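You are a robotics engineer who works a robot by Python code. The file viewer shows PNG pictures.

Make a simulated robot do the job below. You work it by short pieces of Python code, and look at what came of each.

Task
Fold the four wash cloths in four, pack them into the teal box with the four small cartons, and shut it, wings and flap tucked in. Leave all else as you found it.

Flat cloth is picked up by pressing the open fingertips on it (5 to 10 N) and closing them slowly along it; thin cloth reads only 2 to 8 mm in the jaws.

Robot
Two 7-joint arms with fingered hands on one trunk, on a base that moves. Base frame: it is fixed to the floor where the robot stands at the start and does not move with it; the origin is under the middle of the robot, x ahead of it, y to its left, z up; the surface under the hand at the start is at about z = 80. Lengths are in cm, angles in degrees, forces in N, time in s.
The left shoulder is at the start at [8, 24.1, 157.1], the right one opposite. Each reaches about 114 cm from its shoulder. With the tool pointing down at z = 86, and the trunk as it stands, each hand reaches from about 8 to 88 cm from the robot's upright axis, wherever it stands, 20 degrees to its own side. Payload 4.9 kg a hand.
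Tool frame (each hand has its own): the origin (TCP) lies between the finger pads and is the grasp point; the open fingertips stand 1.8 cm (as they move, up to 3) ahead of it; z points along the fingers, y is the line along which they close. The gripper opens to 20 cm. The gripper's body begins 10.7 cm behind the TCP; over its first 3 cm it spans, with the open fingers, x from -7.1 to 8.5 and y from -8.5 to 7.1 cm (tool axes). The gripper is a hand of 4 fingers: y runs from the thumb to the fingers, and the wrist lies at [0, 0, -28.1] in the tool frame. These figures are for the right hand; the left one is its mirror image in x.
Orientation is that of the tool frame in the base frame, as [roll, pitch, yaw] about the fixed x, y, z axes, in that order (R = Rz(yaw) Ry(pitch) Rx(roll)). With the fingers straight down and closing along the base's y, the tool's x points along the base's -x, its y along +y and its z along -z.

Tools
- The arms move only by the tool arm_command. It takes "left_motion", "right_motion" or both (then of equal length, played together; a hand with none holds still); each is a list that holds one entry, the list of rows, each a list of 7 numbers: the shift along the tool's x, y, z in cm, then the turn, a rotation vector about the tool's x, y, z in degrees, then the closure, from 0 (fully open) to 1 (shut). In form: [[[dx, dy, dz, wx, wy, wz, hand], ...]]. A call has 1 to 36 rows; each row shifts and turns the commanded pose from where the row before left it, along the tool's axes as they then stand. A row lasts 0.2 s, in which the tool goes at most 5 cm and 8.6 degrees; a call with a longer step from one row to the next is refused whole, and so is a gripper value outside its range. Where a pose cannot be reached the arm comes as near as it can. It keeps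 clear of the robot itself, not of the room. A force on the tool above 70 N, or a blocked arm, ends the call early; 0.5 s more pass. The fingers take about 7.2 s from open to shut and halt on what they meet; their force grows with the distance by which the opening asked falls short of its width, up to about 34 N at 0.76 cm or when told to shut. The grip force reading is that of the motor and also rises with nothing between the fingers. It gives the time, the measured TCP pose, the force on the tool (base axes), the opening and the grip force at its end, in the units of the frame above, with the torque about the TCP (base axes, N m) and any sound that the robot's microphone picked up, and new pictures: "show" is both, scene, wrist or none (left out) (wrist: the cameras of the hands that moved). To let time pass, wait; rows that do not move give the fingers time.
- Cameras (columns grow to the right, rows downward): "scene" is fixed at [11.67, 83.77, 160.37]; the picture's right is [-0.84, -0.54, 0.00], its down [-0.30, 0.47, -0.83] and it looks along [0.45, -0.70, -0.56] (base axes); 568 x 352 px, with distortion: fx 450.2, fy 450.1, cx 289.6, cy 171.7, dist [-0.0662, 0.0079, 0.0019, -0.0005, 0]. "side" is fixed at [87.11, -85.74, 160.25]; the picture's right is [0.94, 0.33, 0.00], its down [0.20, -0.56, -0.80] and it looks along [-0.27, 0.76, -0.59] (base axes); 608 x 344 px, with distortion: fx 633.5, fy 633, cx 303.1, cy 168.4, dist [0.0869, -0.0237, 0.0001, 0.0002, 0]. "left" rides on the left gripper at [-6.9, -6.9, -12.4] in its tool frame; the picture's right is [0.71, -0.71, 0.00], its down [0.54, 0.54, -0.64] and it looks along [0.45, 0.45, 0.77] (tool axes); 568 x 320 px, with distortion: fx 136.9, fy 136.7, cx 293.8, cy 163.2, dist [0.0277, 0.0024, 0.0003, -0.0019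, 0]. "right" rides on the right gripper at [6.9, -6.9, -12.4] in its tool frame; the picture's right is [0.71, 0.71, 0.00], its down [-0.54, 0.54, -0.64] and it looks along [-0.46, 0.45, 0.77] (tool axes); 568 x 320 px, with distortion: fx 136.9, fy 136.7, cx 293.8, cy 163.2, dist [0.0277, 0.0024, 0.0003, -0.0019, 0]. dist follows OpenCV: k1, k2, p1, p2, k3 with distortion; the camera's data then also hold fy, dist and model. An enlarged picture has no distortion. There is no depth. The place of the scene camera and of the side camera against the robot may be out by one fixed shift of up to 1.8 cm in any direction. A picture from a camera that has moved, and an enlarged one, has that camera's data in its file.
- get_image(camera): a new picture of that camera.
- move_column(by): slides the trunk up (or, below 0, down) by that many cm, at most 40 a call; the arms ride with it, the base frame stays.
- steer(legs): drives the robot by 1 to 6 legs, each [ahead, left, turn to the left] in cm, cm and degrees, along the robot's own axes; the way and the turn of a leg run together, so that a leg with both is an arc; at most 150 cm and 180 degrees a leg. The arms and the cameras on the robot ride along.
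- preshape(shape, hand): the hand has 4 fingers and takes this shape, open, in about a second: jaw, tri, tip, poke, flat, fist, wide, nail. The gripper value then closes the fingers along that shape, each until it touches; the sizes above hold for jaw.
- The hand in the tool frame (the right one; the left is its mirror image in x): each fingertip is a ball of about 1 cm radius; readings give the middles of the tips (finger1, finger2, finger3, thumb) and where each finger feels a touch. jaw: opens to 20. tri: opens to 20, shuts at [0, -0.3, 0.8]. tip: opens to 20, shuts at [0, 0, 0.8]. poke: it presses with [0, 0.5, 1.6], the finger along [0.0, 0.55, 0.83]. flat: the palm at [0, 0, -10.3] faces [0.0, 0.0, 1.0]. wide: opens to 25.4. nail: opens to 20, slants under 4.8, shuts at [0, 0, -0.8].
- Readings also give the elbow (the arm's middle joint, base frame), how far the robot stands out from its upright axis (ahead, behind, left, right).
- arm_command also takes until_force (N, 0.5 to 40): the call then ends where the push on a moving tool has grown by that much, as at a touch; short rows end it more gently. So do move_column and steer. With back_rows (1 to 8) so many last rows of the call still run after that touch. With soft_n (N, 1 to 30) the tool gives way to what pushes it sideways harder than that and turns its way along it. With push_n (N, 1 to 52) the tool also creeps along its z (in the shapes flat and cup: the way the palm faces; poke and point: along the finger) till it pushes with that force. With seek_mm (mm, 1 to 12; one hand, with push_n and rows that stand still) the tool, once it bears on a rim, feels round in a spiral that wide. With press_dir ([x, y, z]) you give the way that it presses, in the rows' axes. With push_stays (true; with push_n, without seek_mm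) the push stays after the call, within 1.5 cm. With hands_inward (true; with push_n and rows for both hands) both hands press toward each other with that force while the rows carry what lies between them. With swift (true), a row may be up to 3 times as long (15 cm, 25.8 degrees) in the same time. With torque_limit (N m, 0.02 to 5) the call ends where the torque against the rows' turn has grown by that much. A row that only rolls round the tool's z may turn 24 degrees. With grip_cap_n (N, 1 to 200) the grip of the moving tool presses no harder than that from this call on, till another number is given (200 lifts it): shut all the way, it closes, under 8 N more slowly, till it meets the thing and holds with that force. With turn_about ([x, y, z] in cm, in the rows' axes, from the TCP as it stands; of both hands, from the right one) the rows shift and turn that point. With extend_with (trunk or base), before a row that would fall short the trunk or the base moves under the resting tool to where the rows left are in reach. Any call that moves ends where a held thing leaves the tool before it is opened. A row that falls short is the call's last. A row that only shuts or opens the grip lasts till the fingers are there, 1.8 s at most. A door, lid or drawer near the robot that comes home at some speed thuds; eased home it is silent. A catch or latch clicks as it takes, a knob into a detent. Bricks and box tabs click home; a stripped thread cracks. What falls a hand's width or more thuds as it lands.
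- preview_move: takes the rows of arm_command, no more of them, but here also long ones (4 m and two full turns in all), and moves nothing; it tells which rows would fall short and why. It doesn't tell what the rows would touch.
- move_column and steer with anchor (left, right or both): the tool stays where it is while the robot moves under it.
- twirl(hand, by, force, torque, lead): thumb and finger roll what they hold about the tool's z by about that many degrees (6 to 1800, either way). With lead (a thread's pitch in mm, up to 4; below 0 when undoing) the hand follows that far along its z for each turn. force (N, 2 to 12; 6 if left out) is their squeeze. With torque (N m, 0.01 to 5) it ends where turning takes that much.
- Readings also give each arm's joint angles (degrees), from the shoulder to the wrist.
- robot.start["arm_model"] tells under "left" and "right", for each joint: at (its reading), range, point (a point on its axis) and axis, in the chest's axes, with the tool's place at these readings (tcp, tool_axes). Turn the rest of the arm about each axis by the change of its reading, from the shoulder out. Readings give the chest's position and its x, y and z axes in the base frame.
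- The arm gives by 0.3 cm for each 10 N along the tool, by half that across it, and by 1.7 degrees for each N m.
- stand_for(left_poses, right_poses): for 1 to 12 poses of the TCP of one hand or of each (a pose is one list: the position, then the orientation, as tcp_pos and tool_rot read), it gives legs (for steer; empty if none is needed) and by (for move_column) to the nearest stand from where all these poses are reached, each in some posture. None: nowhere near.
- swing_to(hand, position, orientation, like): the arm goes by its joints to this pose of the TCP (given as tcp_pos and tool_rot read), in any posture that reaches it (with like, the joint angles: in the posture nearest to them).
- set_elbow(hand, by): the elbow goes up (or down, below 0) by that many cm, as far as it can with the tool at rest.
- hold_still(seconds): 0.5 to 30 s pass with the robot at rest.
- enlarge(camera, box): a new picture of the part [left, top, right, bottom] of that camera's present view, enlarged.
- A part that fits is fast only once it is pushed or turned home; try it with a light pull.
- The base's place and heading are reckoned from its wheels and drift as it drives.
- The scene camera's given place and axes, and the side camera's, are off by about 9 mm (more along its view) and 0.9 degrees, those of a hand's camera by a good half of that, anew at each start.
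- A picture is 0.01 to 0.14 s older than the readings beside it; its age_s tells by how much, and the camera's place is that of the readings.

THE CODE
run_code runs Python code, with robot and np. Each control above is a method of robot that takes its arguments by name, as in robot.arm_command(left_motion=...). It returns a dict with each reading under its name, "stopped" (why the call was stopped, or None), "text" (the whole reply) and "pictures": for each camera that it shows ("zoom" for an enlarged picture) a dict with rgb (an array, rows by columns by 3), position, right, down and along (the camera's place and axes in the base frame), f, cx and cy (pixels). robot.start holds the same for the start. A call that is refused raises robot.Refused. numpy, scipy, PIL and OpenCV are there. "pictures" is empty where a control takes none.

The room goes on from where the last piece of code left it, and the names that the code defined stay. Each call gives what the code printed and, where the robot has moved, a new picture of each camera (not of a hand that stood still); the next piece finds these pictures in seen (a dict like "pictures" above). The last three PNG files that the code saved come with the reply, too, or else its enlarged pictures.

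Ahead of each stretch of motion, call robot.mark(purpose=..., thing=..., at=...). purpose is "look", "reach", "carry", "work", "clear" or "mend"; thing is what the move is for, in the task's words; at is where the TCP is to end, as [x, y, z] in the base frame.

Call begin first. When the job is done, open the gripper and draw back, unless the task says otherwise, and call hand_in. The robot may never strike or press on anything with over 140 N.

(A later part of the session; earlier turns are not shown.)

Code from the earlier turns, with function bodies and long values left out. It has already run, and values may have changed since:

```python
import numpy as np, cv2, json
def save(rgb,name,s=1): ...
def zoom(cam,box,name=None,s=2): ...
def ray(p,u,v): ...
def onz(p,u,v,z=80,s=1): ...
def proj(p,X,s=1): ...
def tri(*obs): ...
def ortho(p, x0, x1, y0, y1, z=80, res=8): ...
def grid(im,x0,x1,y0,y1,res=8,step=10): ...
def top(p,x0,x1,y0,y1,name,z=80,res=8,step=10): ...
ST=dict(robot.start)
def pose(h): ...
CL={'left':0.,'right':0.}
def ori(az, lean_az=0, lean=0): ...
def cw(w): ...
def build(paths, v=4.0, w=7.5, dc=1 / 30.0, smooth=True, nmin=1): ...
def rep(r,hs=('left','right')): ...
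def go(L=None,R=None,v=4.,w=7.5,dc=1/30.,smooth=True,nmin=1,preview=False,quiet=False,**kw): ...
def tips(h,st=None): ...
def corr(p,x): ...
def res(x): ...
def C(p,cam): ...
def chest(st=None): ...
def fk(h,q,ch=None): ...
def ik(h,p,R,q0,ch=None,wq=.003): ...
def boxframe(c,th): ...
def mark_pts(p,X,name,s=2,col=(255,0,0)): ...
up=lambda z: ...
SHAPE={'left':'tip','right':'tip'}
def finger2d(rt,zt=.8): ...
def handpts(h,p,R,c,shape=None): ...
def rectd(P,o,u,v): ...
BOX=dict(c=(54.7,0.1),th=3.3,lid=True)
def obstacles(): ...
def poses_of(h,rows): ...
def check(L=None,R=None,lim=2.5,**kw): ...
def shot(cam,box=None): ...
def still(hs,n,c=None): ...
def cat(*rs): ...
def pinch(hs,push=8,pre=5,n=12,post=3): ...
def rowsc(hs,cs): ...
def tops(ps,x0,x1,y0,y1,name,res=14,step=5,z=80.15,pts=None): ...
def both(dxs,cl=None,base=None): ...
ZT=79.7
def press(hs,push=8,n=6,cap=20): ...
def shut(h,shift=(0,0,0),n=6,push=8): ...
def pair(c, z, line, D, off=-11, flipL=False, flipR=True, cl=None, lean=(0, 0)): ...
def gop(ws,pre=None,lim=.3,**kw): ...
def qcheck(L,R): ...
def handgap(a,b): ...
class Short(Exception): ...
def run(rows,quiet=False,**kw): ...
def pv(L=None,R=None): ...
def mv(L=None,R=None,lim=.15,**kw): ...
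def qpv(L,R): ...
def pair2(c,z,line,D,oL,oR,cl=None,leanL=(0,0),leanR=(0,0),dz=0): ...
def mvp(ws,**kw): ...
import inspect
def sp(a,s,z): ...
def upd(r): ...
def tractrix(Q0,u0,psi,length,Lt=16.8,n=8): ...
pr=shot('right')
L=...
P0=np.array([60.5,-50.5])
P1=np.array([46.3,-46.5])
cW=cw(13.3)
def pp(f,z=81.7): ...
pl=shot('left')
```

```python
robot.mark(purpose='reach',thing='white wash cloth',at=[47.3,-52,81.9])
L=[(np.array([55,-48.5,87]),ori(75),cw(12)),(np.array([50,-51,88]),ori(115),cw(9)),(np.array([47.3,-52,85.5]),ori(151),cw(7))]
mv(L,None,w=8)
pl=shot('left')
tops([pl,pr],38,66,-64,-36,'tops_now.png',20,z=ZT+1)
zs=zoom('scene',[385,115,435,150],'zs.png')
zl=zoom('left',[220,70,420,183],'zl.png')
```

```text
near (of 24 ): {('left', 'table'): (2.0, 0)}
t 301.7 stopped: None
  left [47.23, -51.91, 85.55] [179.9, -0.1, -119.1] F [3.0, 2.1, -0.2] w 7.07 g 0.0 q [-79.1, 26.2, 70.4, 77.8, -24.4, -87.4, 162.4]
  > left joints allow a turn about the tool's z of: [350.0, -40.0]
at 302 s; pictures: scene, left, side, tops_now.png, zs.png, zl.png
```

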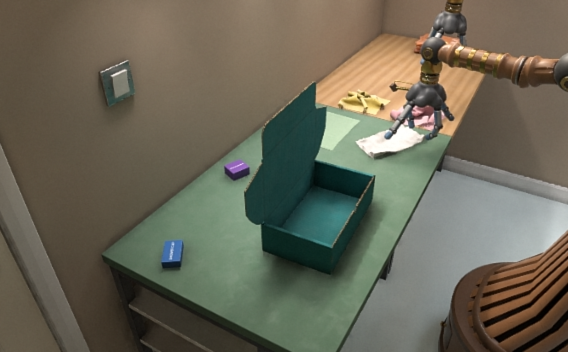

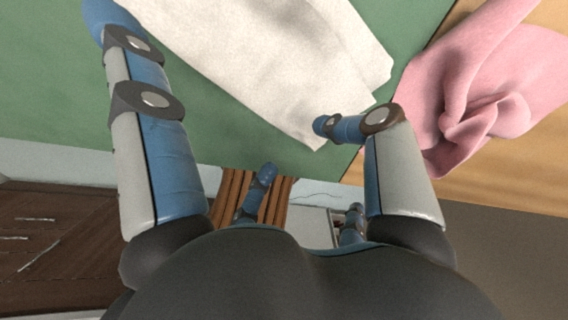

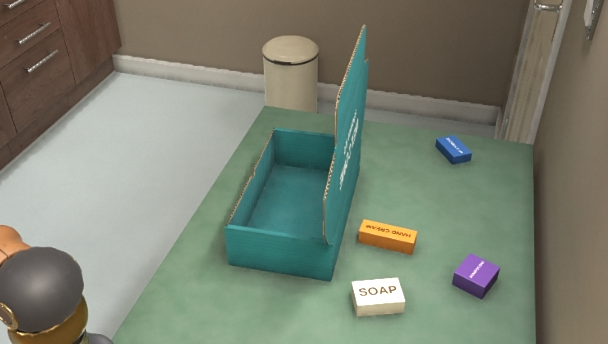

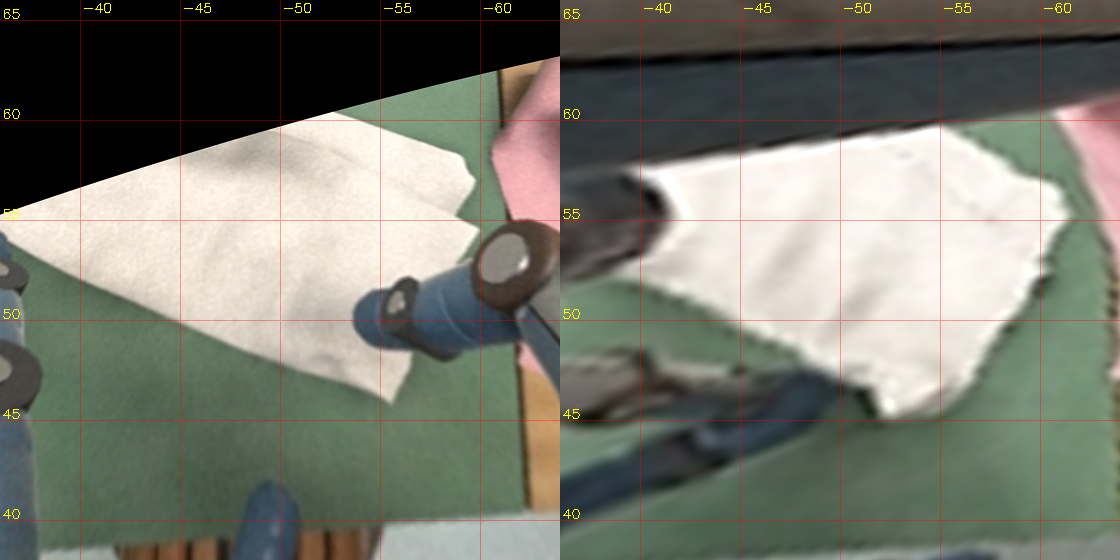

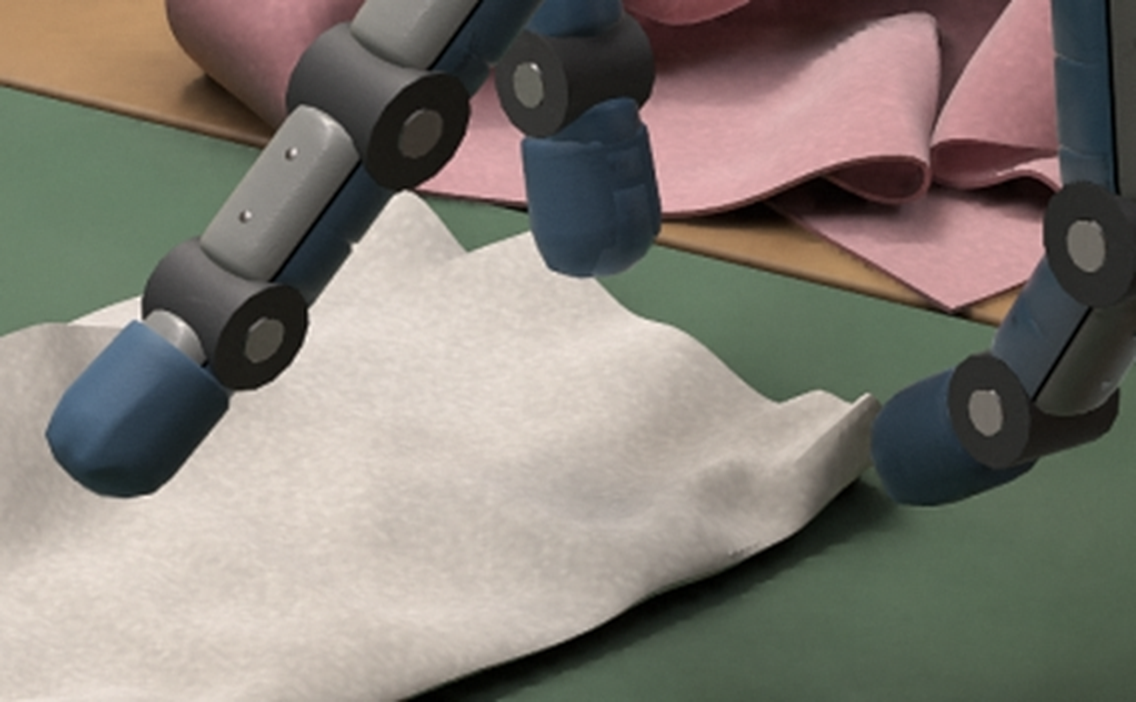

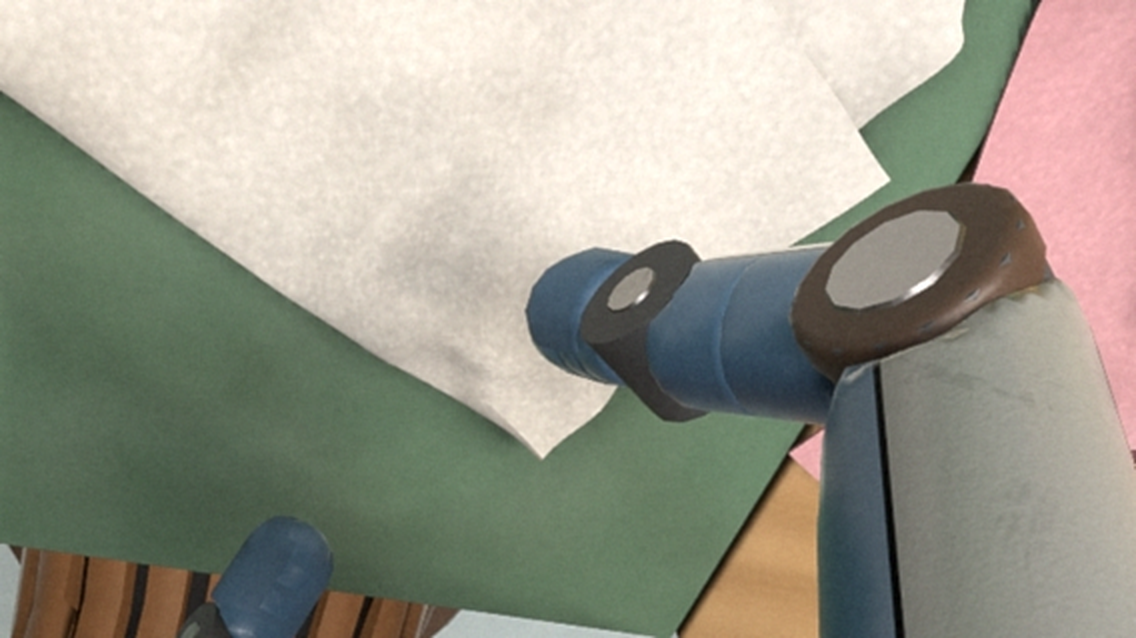

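```python
Q=np.array([48.7,-52.6])
r=go([(np.array([Q[0],Q[1],83.2]),ori(156),cw(7)),(np.array([Q[0],Q[1],81.92]),ori(156),cw(7))],None,v=1.5)
r=run(rowsc(['left'],[1.0,1.0]),grip_cap_n=10)
print(ST['left_fingertips'])
r=go([(np.array([Q[0]-0.3,Q[1]+0.1,83.6]),ori(156),1.0)],None,v=0.6)
print(ST['left_fingertips'])
zs=zoom('scene',[370,110,440,160],'zs.png')
zl=zoom('left',[220,70,420,183],'zl.png')
```

```text
t 303.0 stopped: None
  left [48.68, -52.69, 82.03] [180.0, 0.2, -114.6] F [1.1, 0.9, 1.8] w 6.97 g 0.0 q [-74.0, 28.9, 69.4, 68.8, -27.4, -80.6, 166.8]
  > left joints allow a turn about the tool's z of: [360.0, -30.0]
t 306.7 stopped: None
  left [48.67, -52.59, 81.99] [180.0, 0.2, -114.1] F [0.9, 1.5, 2.1] w 1.26 g 9.7 q [-74.0, 28.9, 69.6, 68.8, -27.4, -80.6, 167.3]
  > left joints allow a turn about the tool's z of: [360.0, -30.0]
[[-12.81, 0.05, -0.05], [0.01, -0.5, 0.52], [12.88, 0.02, -0.02], [0.0, -2.64, 0.7]]
t 308.1 stopped: None
  left [48.39, -52.55, 83.57] [180.0, 0.2, -114.1] F [0.2, 1.5, -0.1] w 1.19 g 10.1 q [-75.8, 28.4, 69.9, 72.1, -26.9, -83.2, 167.1]
  > left joints allow a turn about the tool's z of: [360.0, -30.0]
[[-11.54, 0.03, 0.56], [-0.01, -0.6, 0.57], [11.5, 0.02, 0.62], [0.03, -2.56, 0.81]]
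at 308 s; pictures: scene, left, side, zs.png, zl.png
```

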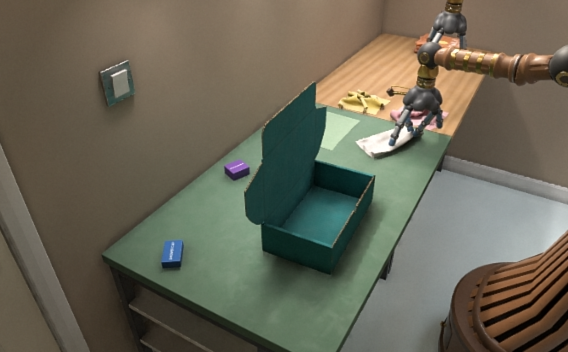

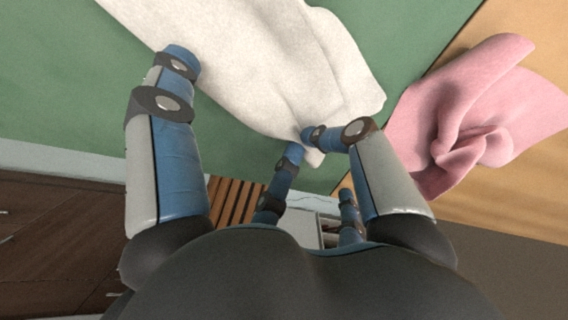

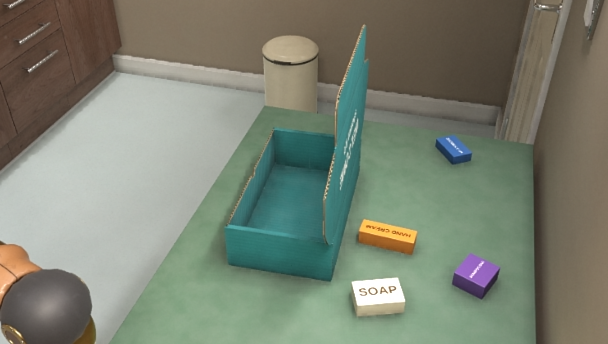

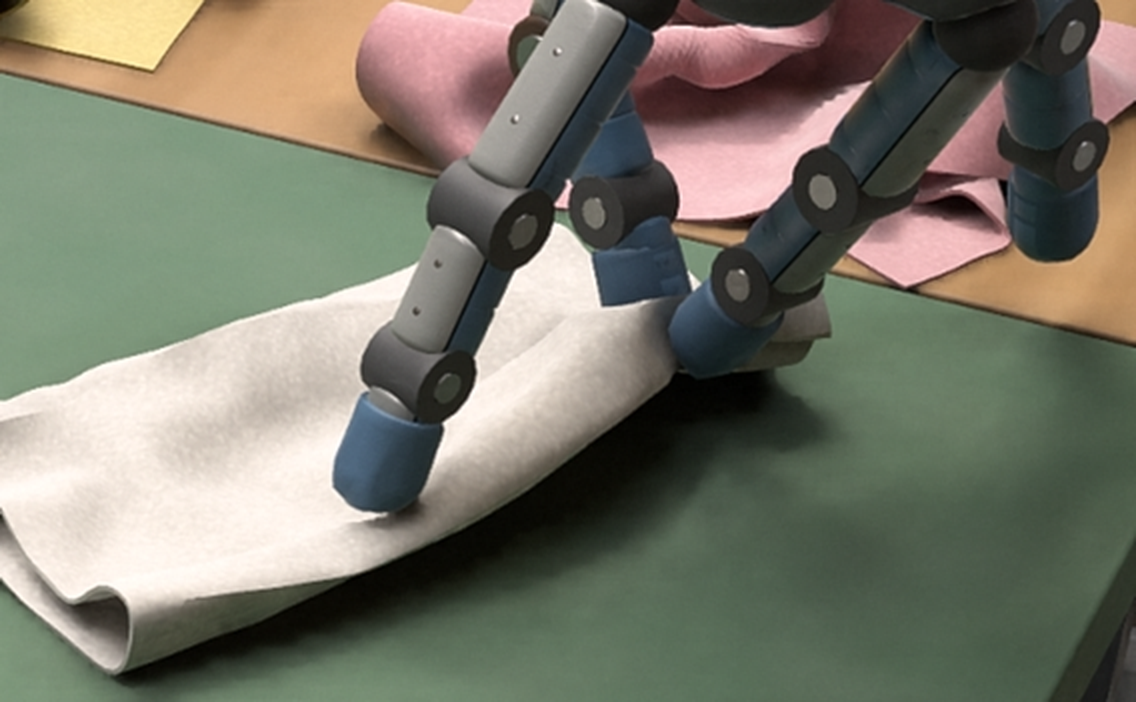

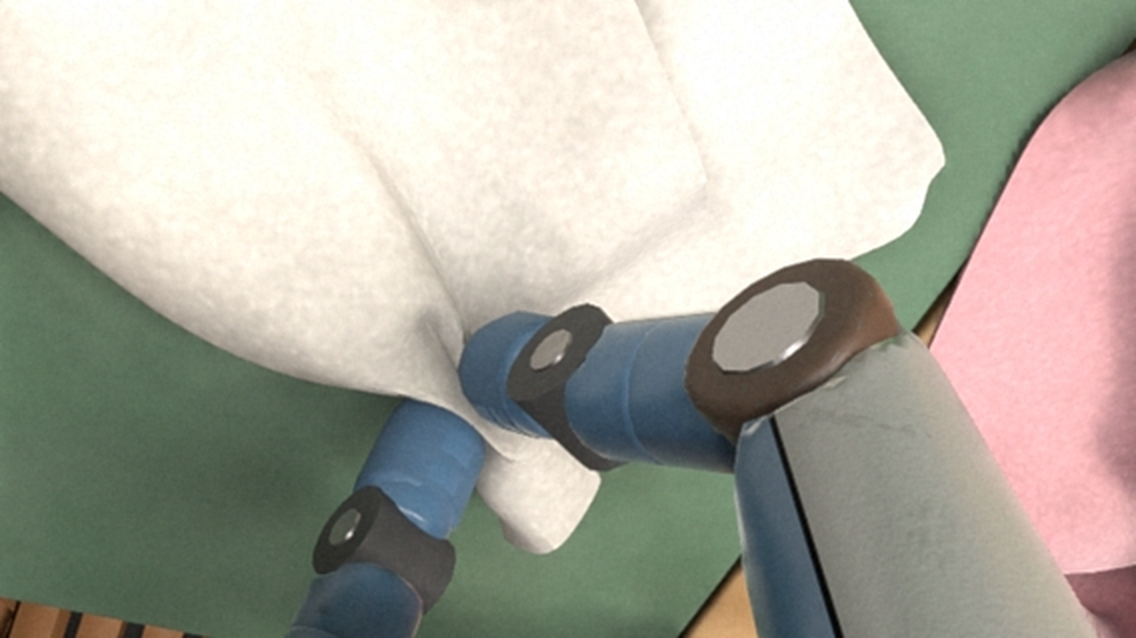

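```python
robot.mark(purpose='work',thing='white wash cloth',at=[38,-35,84])
def uv(a): return np.array([np.cos(np.radians(a)),np.sin(np.radians(a))])
def arcpath(Qp,dir0,az0,dth,Rr,n,z,yoff=0,cl=1.0):
    out=[]; sg=np.sign(dth)
    c=Qp+Rr*uv(dir0+90*sg)
    for t in np.linspace(0,dth,n+1)[1:]:
        q=c+Rr*uv(dir0-90*sg+t)-yoff*uv(az0+t)
        out.append((np.array([q[0],q[1],z]),ori(az0+t),cl))
    return out
Qp=pose('left')[0][:2]-1.6*uv(156)
L=arcpath(Qp,155,156,-32,19.4,4,83.9,yoff=-1.6)
mv(L,None,v=1.3)
pl=shot('left')
tops([pl,pr],30,70,-66,-26,'tops_now.png',15,z=ZT+.3)
zs=zoom('scene',[350,110,460,188],'zs.png')
```

```text
near (of 9 ): {('left', 'table'): (1.8, 0)}
t 310.6 stopped: None
  left [40.94, -44.93, 83.87] [-179.8, 0.0, -146.0] F [2.9, 0.7, -0.5] w 1.19 g 10.5 q [-94.5, 6.1, 71.1, 90.3, -5.7, -91.9, 146.8]
  > left joints allow a turn about the tool's z of: [320.0, -90.0]
at 311 s; pictures: scene, left, side, tops_now.png, zs.png
```

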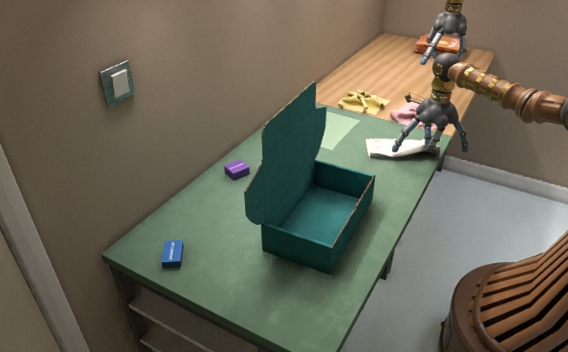

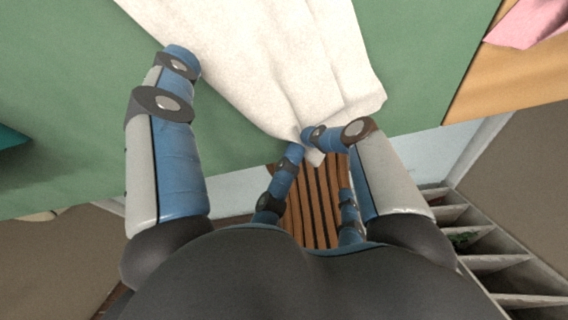

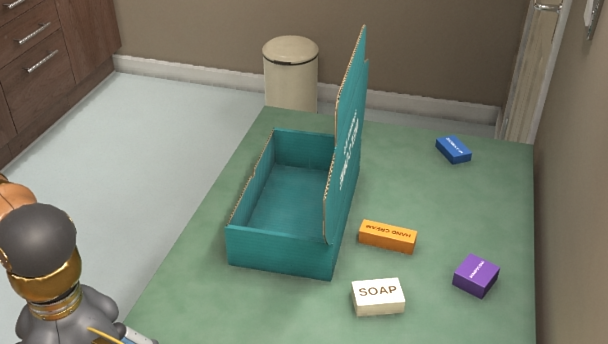

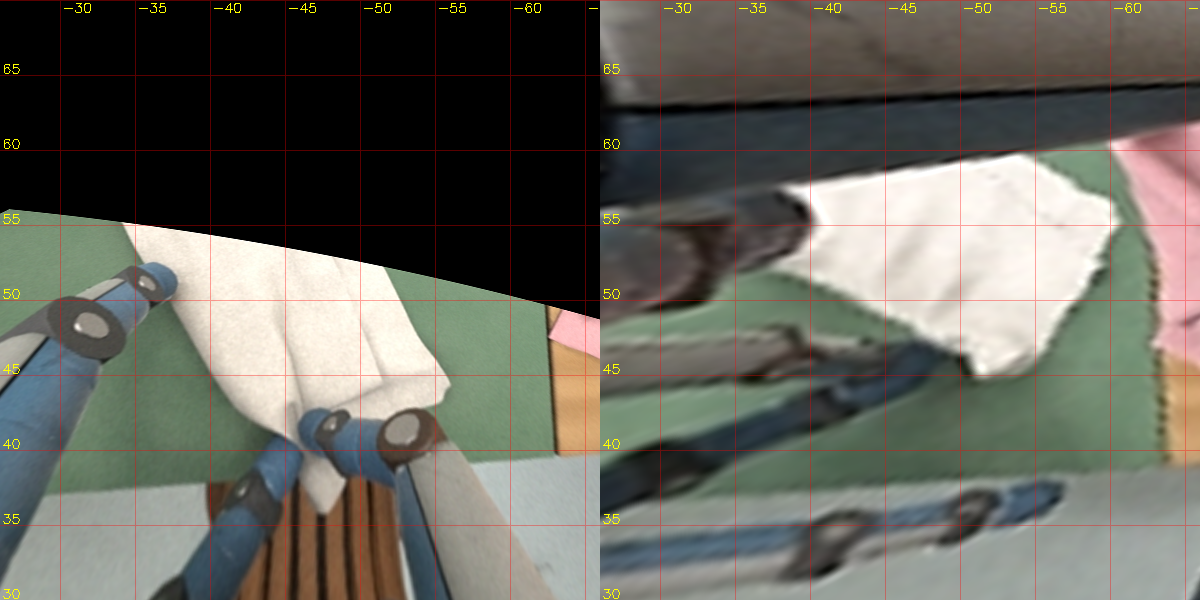

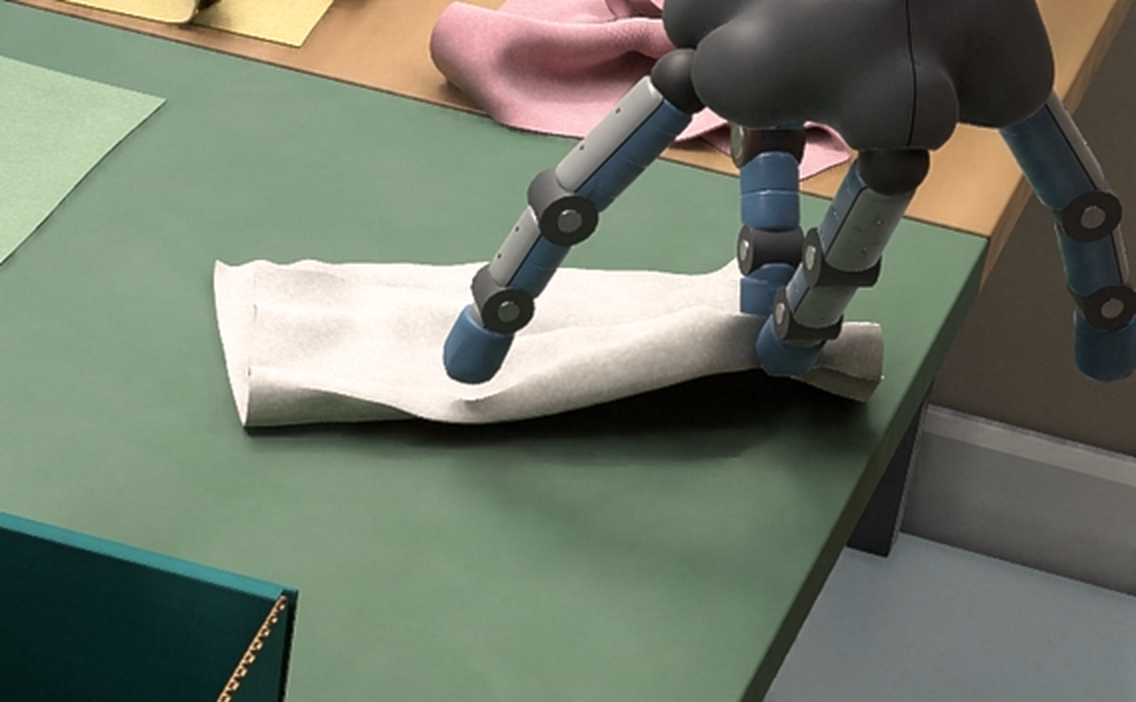

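```python
Qp=pose('left')[0][:2]-1.6*uv(124)
L=arcpath(Qp,122,124,-31,19.4,4,83.7,yoff=-1.6)
pe=L[-1][0].copy(); pe[0]-=1.5; pe[2]=83.0
L.append((pe,ori(94),1.0))
print(np.round(pe,1))
mv(L,None,v=1.3)
pl=shot('left')
tops([pl,pr],28,68,-60,-20,'tops_now.png',15,z=ZT+.3)
zs=zoom('scene',[350,120,460,198],'zs.png')
```

```text
[ 37.3 -34.7  83. ]
near (of 10 ): {('left', 'table'): (1.2, 9)}
t 313.2 stopped: None
  left [37.24, -34.63, 82.96] [-180.0, -0.1, -176.1] F [1.1, 3.0, 0.1] w 1.19 g 9.9 q [-87.7, -14.9, 54.9, 98.8, 12.1, -90.1, 127.2]
  > left joints allow a turn about the tool's z of: [310.0, -50.0]
at 313 s; pictures: scene, left, side, tops_now.png, zs.png
```

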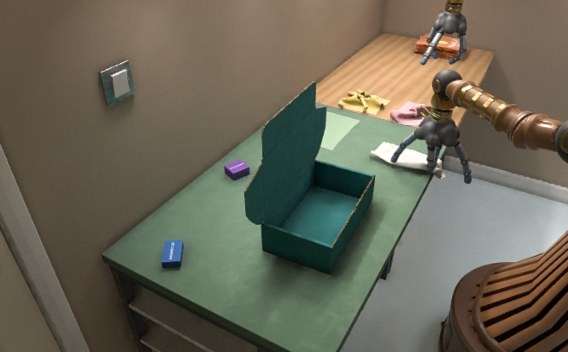

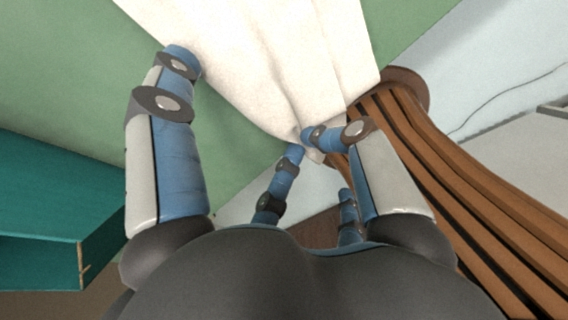

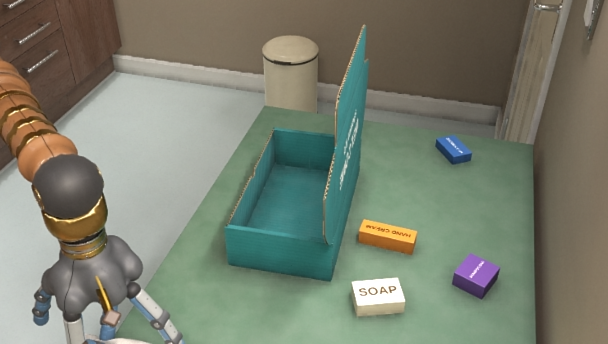

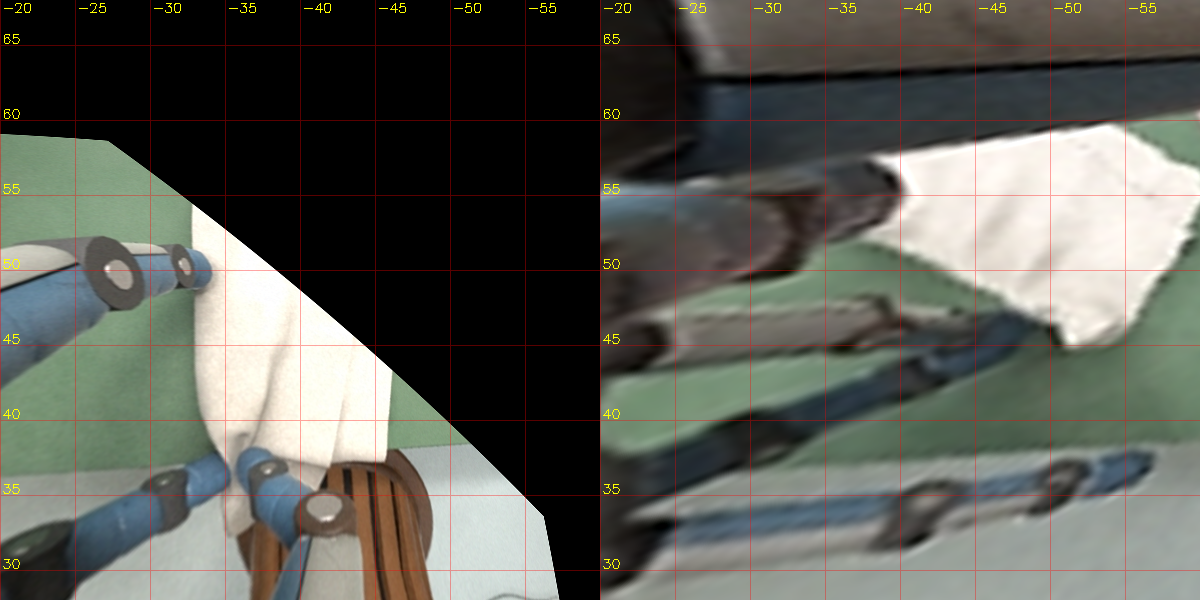

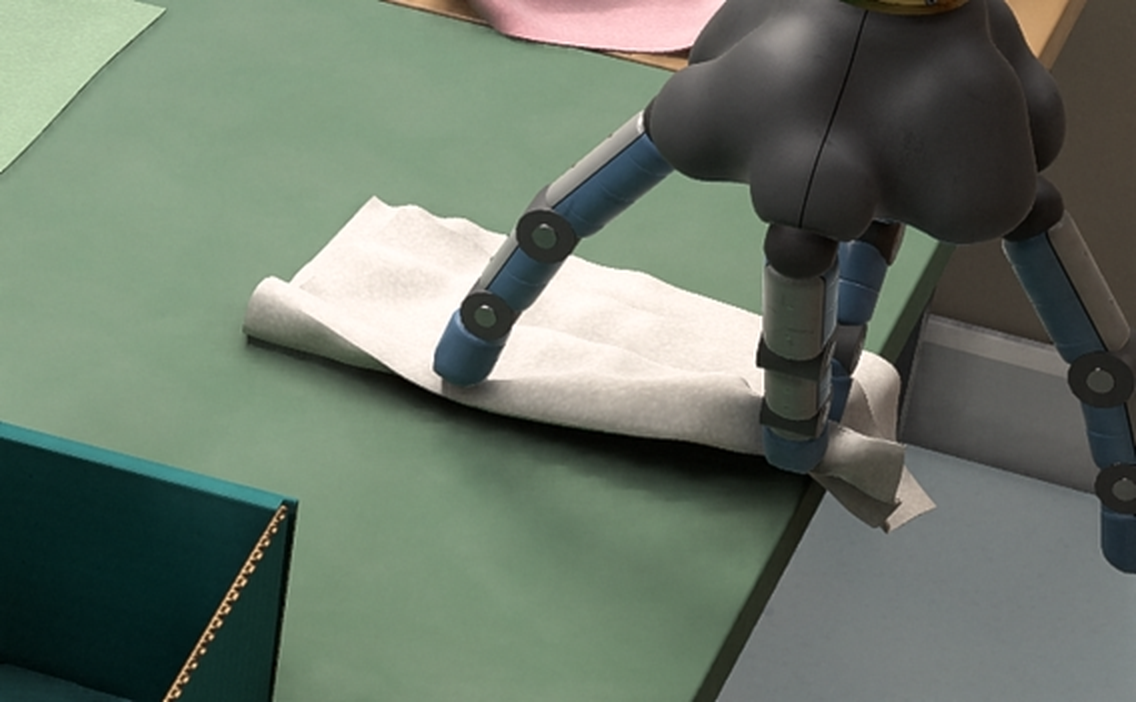

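```python
robot.mark(purpose='clear',thing='white wash cloth',at=[48,-39,87])
r=run(rowsc(['left'],[cw(3.2)]))
p=pose('left')[0]
L=[(p+[0,0,3.5],ori(92),cw(4)),(np.array([43,-37,89]),ori(48),cw(8)),(np.array([48,-39,87.5]),ori(3),cw(12))]
mv(L,None,w=8)
pl=shot('left')
tops([pl,pr],28,68,-60,-20,'tops_now.png',15,z=ZT+.3)
zs=zoom('scene',[350,120,460,198],'zs.png')
zl=zoom('left',[140,0,500,220],'zl.png')
```

```text
t 314.6 stopped: None
  left [37.26, -34.63, 82.97] [-180.0, -0.2, -176.1] F [1.1, 3.0, 0.2] w 3.13 g 0.1 q [-87.8, -14.8, 55.0, 98.8, 12.2, -90.1, 127.2]
  > left joints allow a turn about the tool's z of: [310.0, -50.0]
near (of 25 ): {('left', 'table'): (2.1, 0)}
t 318.2 stopped: None
  left [48.06, -38.97, 87.57] [179.9, -0.1, 93.1] F [1.5, 3.1, 1.8] w 11.83 g 0.0 q [-70.1, 13.3, 61.0, 89.1, -11.6, -95.2, 11.4]
  > left joints allow a turn about the tool's z of: [190.0, -210.0]
at 318 s; pictures: scene, left, side, tops_now.png, zs.png, zl.png
```

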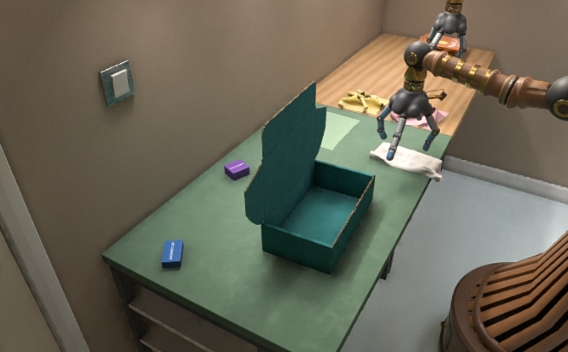

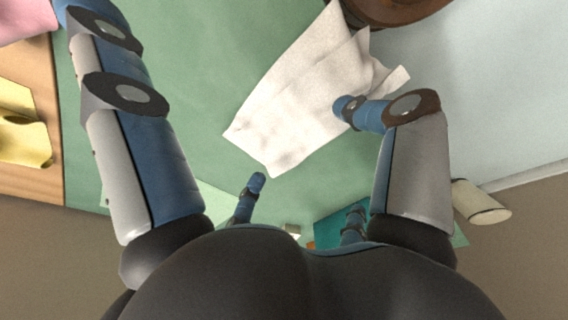

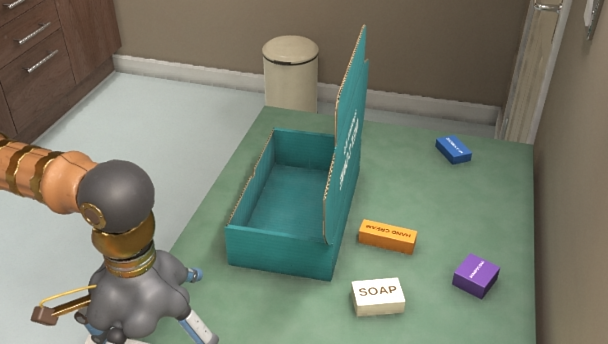

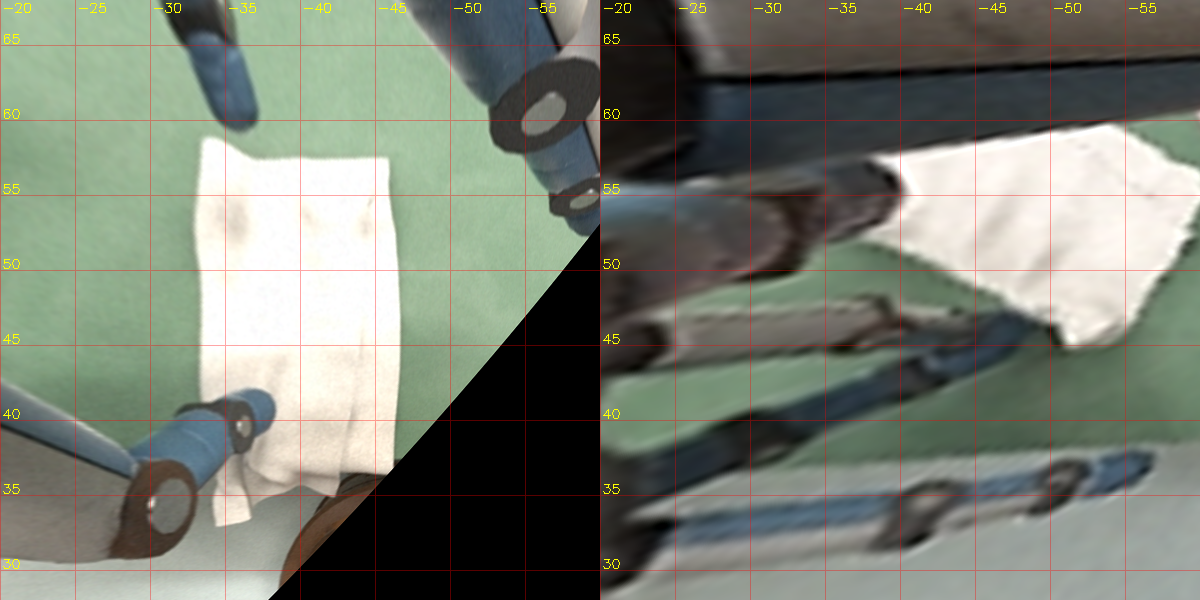

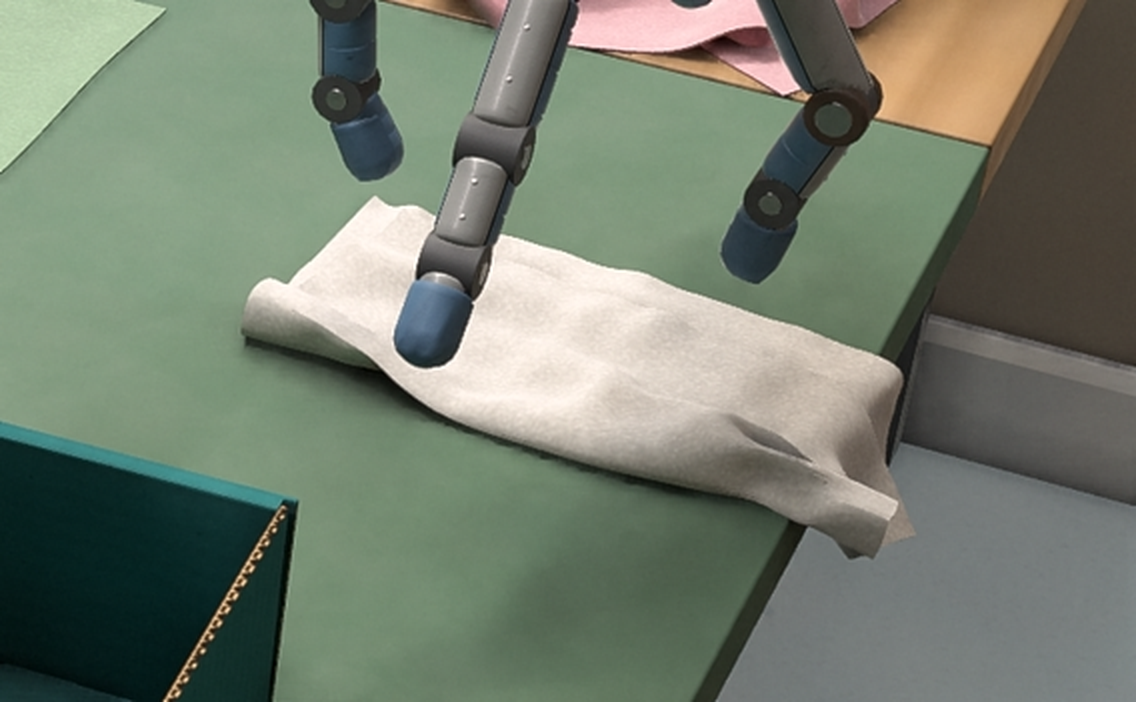

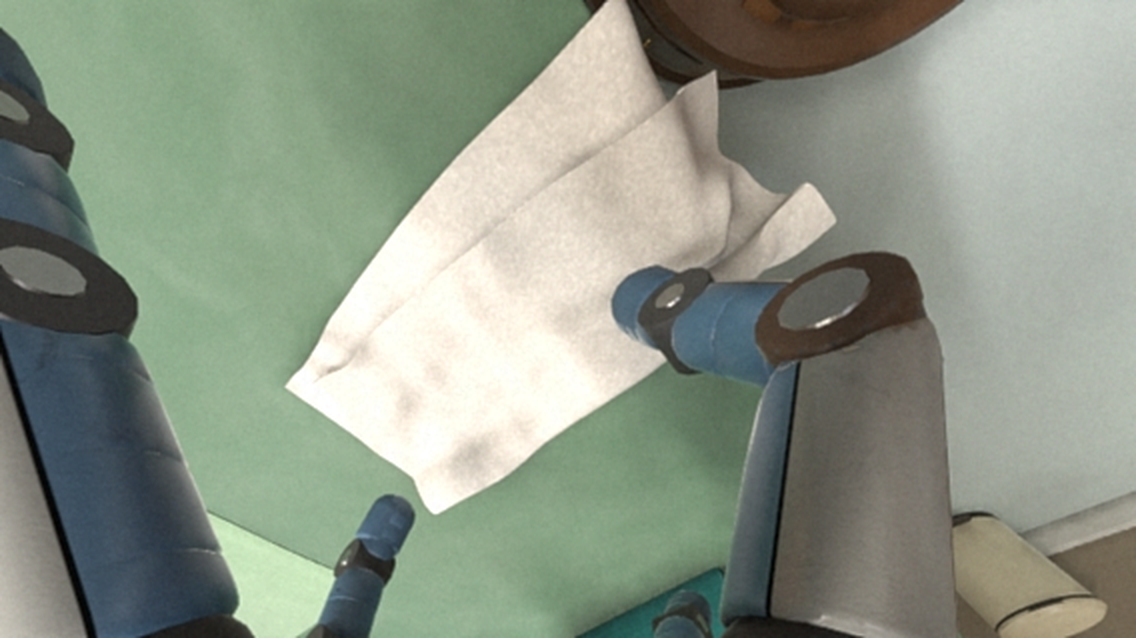

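```python
robot.mark(purpose='work',thing='white wash cloth',at=[47.5,-41.8,81.9])
c12=cw(12)
r=go([(np.array([47.5,-39.3,83.2]),ori(-3),c12),(np.array([47.5,-39.3,81.85]),ori(-3),c12)],None,v=1.5)
r=go([(np.array([47.5,-41.8,81.85]),ori(5),c12)],None,v=0.6)
r=go([(np.array([47.3,-41.8,85.5]),ori(5),c12)],None,v=1.5)
pl=shot('left')
tops([pl,pr],28,68,-60,-20,'tops_now.png',15,z=ZT+.3)
zs=zoom('scene',[370,130,460,194],'zs.png')
```

```text
t 319.7 stopped: None
  left [47.5, -39.36, 82.01] [179.7, 0.2, 87.2] F [2.6, 2.2, 7.3] w 11.83 g 0.1 q [-68.5, 12.2, 59.1, 81.7, -10.2, -87.5, 7.1]
  > left joints allow a turn about the tool's z of: [180.0, -220.0]
t 321.4 stopped: None
  left [47.58, -41.64, 81.97] [179.7, 0.0, 94.9] F [1.4, 7.0, 10.8] w 12.14 g 0.1 q [-70.7, 14.7, 61.2, 80.0, -12.8, -86.8, 15.4]
  > left joints allow a turn about the tool's z of: [190.0, -200.0]
t 322.7 stopped: None
  left [47.25, -41.99, 85.14] [-179.4, 0.0, 94.8] F [2.3, 2.7, -1.5] w 12.04 g 0.0 q [-71.5, 14.3, 60.5, 84.8, -12.2, -92.3, 15.8]
  > left joints allow a turn about the tool's z of: [190.0, -210.0]
at 323 s; pictures: scene, left, side, tops_now.png, zs.png
```

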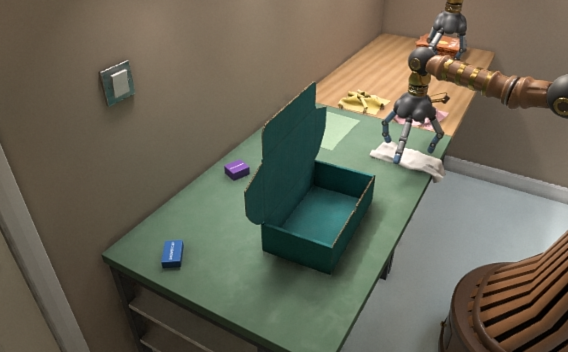

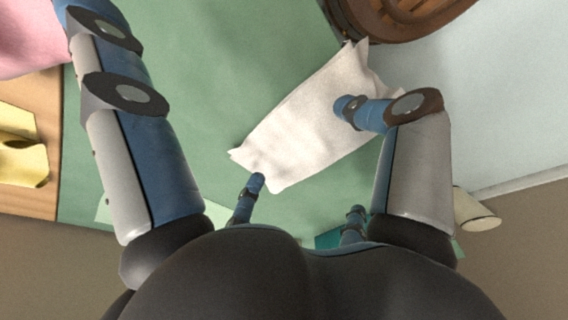

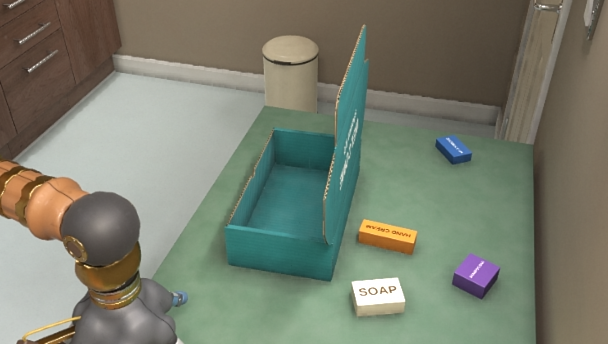

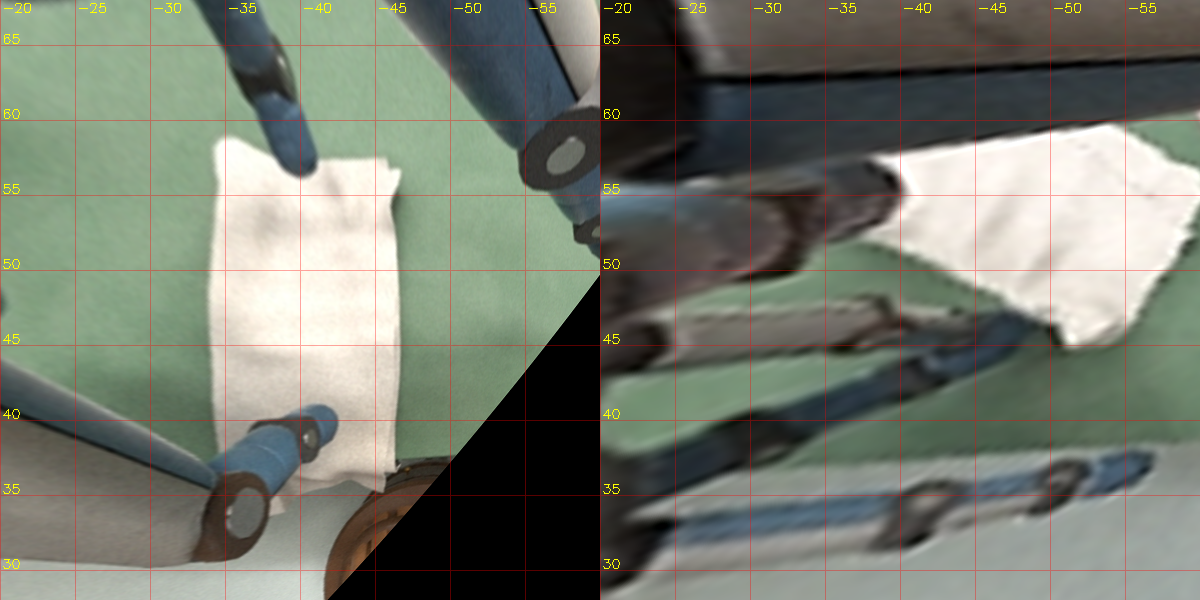

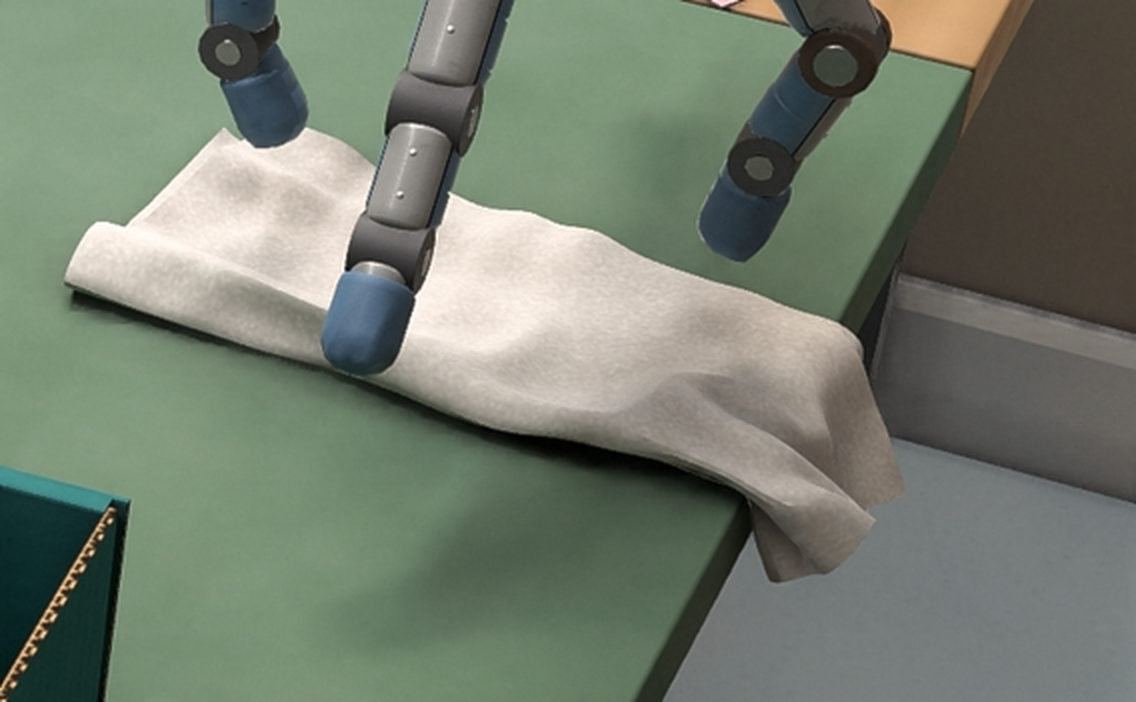

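```python
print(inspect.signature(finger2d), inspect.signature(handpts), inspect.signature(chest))
for w in (0,4,8,11,20):
    try: print(w, np.round(np.array(finger2d(w/2+1,0.8)),1).tolist())
    except Exception as e: print(w,'err',e); break
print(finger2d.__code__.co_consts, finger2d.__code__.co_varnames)
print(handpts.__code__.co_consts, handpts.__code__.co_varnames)
ch=chest(); print(ch)
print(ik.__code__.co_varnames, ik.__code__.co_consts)
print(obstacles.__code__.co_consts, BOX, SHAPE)
```

```text
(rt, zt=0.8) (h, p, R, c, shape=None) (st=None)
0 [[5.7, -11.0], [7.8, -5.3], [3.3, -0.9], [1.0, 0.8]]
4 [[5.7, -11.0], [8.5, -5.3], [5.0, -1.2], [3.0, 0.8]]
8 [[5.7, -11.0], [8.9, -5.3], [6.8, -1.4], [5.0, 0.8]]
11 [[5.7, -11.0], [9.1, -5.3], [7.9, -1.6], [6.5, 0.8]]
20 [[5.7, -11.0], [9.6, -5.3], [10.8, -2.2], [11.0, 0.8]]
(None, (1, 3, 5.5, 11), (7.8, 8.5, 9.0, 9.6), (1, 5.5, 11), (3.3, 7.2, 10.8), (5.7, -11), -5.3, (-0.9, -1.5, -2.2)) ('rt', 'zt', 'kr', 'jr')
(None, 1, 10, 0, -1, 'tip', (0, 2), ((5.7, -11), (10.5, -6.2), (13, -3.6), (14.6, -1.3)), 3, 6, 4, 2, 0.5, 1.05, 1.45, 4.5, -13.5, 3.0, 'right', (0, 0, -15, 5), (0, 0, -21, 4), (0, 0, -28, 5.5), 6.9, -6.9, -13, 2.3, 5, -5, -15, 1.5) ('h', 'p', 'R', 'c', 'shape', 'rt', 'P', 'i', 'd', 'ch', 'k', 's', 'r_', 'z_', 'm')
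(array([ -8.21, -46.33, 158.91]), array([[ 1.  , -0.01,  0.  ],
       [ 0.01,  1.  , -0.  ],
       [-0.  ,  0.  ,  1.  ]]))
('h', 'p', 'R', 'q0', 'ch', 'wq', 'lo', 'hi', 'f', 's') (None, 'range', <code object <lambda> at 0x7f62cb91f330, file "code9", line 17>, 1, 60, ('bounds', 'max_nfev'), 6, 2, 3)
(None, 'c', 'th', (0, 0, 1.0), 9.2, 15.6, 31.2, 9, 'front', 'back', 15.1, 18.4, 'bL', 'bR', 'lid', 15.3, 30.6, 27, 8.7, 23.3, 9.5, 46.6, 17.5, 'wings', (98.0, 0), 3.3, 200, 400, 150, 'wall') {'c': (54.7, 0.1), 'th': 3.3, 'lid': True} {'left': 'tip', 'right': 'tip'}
at 323 s; pictures: none, as the robot has not moved
```

```python
def xe(y): return 37-0.06*(y+33)
def elbow_of(h,q,ch):
    am=robot.start['arm_model'][h]
    from scipy.spatial.transform import Rotation as Rot
    pts=np.array(am['point'],float); axs=np.array(am['axis'],float); T=np.eye(3); t=np.zeros(3)
    for j in range(3):
        Rj=Rot.from_rotvec(np.radians(q[j]-am['at'][j])*axs[j]/np.linalg.norm(axs[j])).as_matrix()
        t=t+T@(pts[j]-Rj@pts[j]); T=T@Rj
    return ch[0]+ch[1]@(T@pts[3]+t)
def iktest(h,poses,ch,q0):
    q=np.array(q0,float)
    for nm,p,Rm in poses:
        out=ik(h,np.array(p,float),Rm,q,ch)
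        q=np.array(out[0]); print(nm,np.round(q),np.round(out[1:],1) if len(out)>1 else '', 'elbow',np.round(elbow_of(h,q,ch)))
print(elbow_of('left',ST['left_joint angles'],chest()),ST['left_elbow'])
poses=[('pre',[30,-40,78],ori(48,3,62)),('grasp',[36,-40,82],ori(48,3,58)),('up',[33,-40,93],ori(48,3,15)),('rel',[45,-40,84],ori(48,3,-28)),('box',[54.7,7,84],ori(48)),('box2',[54.7,-1,84],ori(48,93,25)),('green',[74,-43,82],ori(93,3,20))]
for chp in [(-21.7,-46.3,141),(-21.7,-46.3,147)]:
    print(chp); iktest('left',poses,(np.array(chp),np.eye(3)),[0,0,0,90,0,30,48])
```

```text
[  6.6  -33.16 116.12] [6.7, -33.0, 116.1]
(-21.7, -46.3, 141)
Traceback (most recent call last):
  File "code100", line 18, in <module>
    print(chp); iktest('left',poses,(np.array(chp),np.eye(3)),[0,0,0,90,0,30,48])
                ~~~~~~^^^^^^^^^^^^^^^^^^^^^^^^^^^^^^^^^^^^^^^^^^^^^^^^^^^^^^^^^^^
  File "code100", line 14, in iktest
    q=np.array(out[0]); print(nm,np.round(q),np.round(out[1:],1) if len(out)>1 else '', 'elbow',np.round(elbow_of(h,q,ch)))
                                             ~~~~~~~~^^^^^^^^^^^
ValueError: setting an array element with a sequence. The requested array has an inhomogeneous shape after 1 dimensions. The detected shape was (2,) + inhomogeneous part.
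at 323 s; pictures: none, as the robot has not moved
```

```python
def iktest(h,poses,ch,q0):
    q=np.array(q0,float)
    for nm,p,Rm in poses:
        out=ik(h,np.array(p,float),Rm,q,ch)
        q=np.array(out[0]); print(nm,np.round(q),[np.round(o,1) for o in out[1:]], 'elbow',np.round(elbow_of(h,q,ch)))
for chp in [(-21.7,-46.3,141),(-21.7,-46.3,147)]:
    print(chp); iktest('left',poses,(np.array(chp),np.eye(3)),[0,0,0,90,0,30,48])
print(robot.stand_for.__doc__)
```

```text
(-21.7, -46.3, 141)
pre [ 40. -42. -38. 109. -23. -13.  42.] [np.float64(0.0), array([-33.6, -42. , 105.6])] elbow [-34. -42. 106.]
grasp [ 48. -37. -48. 112. -24. -28.  42.] [np.float64(0.0), array([-28.7, -42.7, 103.7])] elbow [-29. -43. 104.]
up [ 89. -59. -77. 122. -50. -84.  15.] [np.float64(0.0), array([-10.7, -60. , 117.3])] elbow [-11. -60. 117.]
rel [107. -52. -90.  92. -58. -99.  28.] [np.float64(13.7), array([ -0.1, -54.4, 113.3])] elbow [ -0. -54. 113.]
box [ 38.  46. -34.  54.  24. -95.  37.] [np.float64(0.0), array([ 14.3,  -2.6, 112.5])] elbow [ 14.  -3. 113.]
box2 [  32.   41.  -46.   65.    3. -100.   54.] [np.float64(0.0), array([ 14.1,  -8.1, 109.2])] elbow [ 14.  -8. 109.]
green [-13.  63. -27.  11.  16. -53. 115.] [np.float64(1.2), array([ 25.8, -32.9, 124.1])] elbow [ 26. -33. 124.]
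(-21.7, -46.3, 147)
pre [-22. -22. -13.  99. 115.  39. -61.] [np.float64(0.0), array([-26.6, -18.1, 104. ])] elbow [-27. -18. 104.]
grasp [-23. -16.  -9. 103. 133.  44. -79.] [np.float64(0.0), array([-22.4, -19.3, 102.9])] elbow [-22. -19. 103.]
up [  80.  -28.  -86.  118.  150.   98. -139.] [np.float64(0.0), array([-13.7, -43.5, 107.5])] elbow [-14. -43. 108.]
rel [ 107.  -46.  -90.   88.  129.   97. -149.] [np.float64(14.0), array([ -0.9, -51.7, 116.1])] elbow [ -1. -52. 116.]
box [ 107.   -6.  -86.  101.  164.   72. -154.] [np.float64(22.4), array([ -9. , -25. , 102.5])] elbow [ -9. -25. 103.]
box2 [ 107.  -14.  -90.   98.  143.   68. -153.] [np.float64(17.3), array([ -7. , -31.4, 103.7])] elbow [ -7. -31. 104.]
green [107. -44. -90.  80. 141.  42. -99.] [np.float64(19.9), array([ -1.3, -50.4, 114.7])] elbow [ -1. -50. 115.]
None
at 323 s; pictures: none, as the robot has not moved
```

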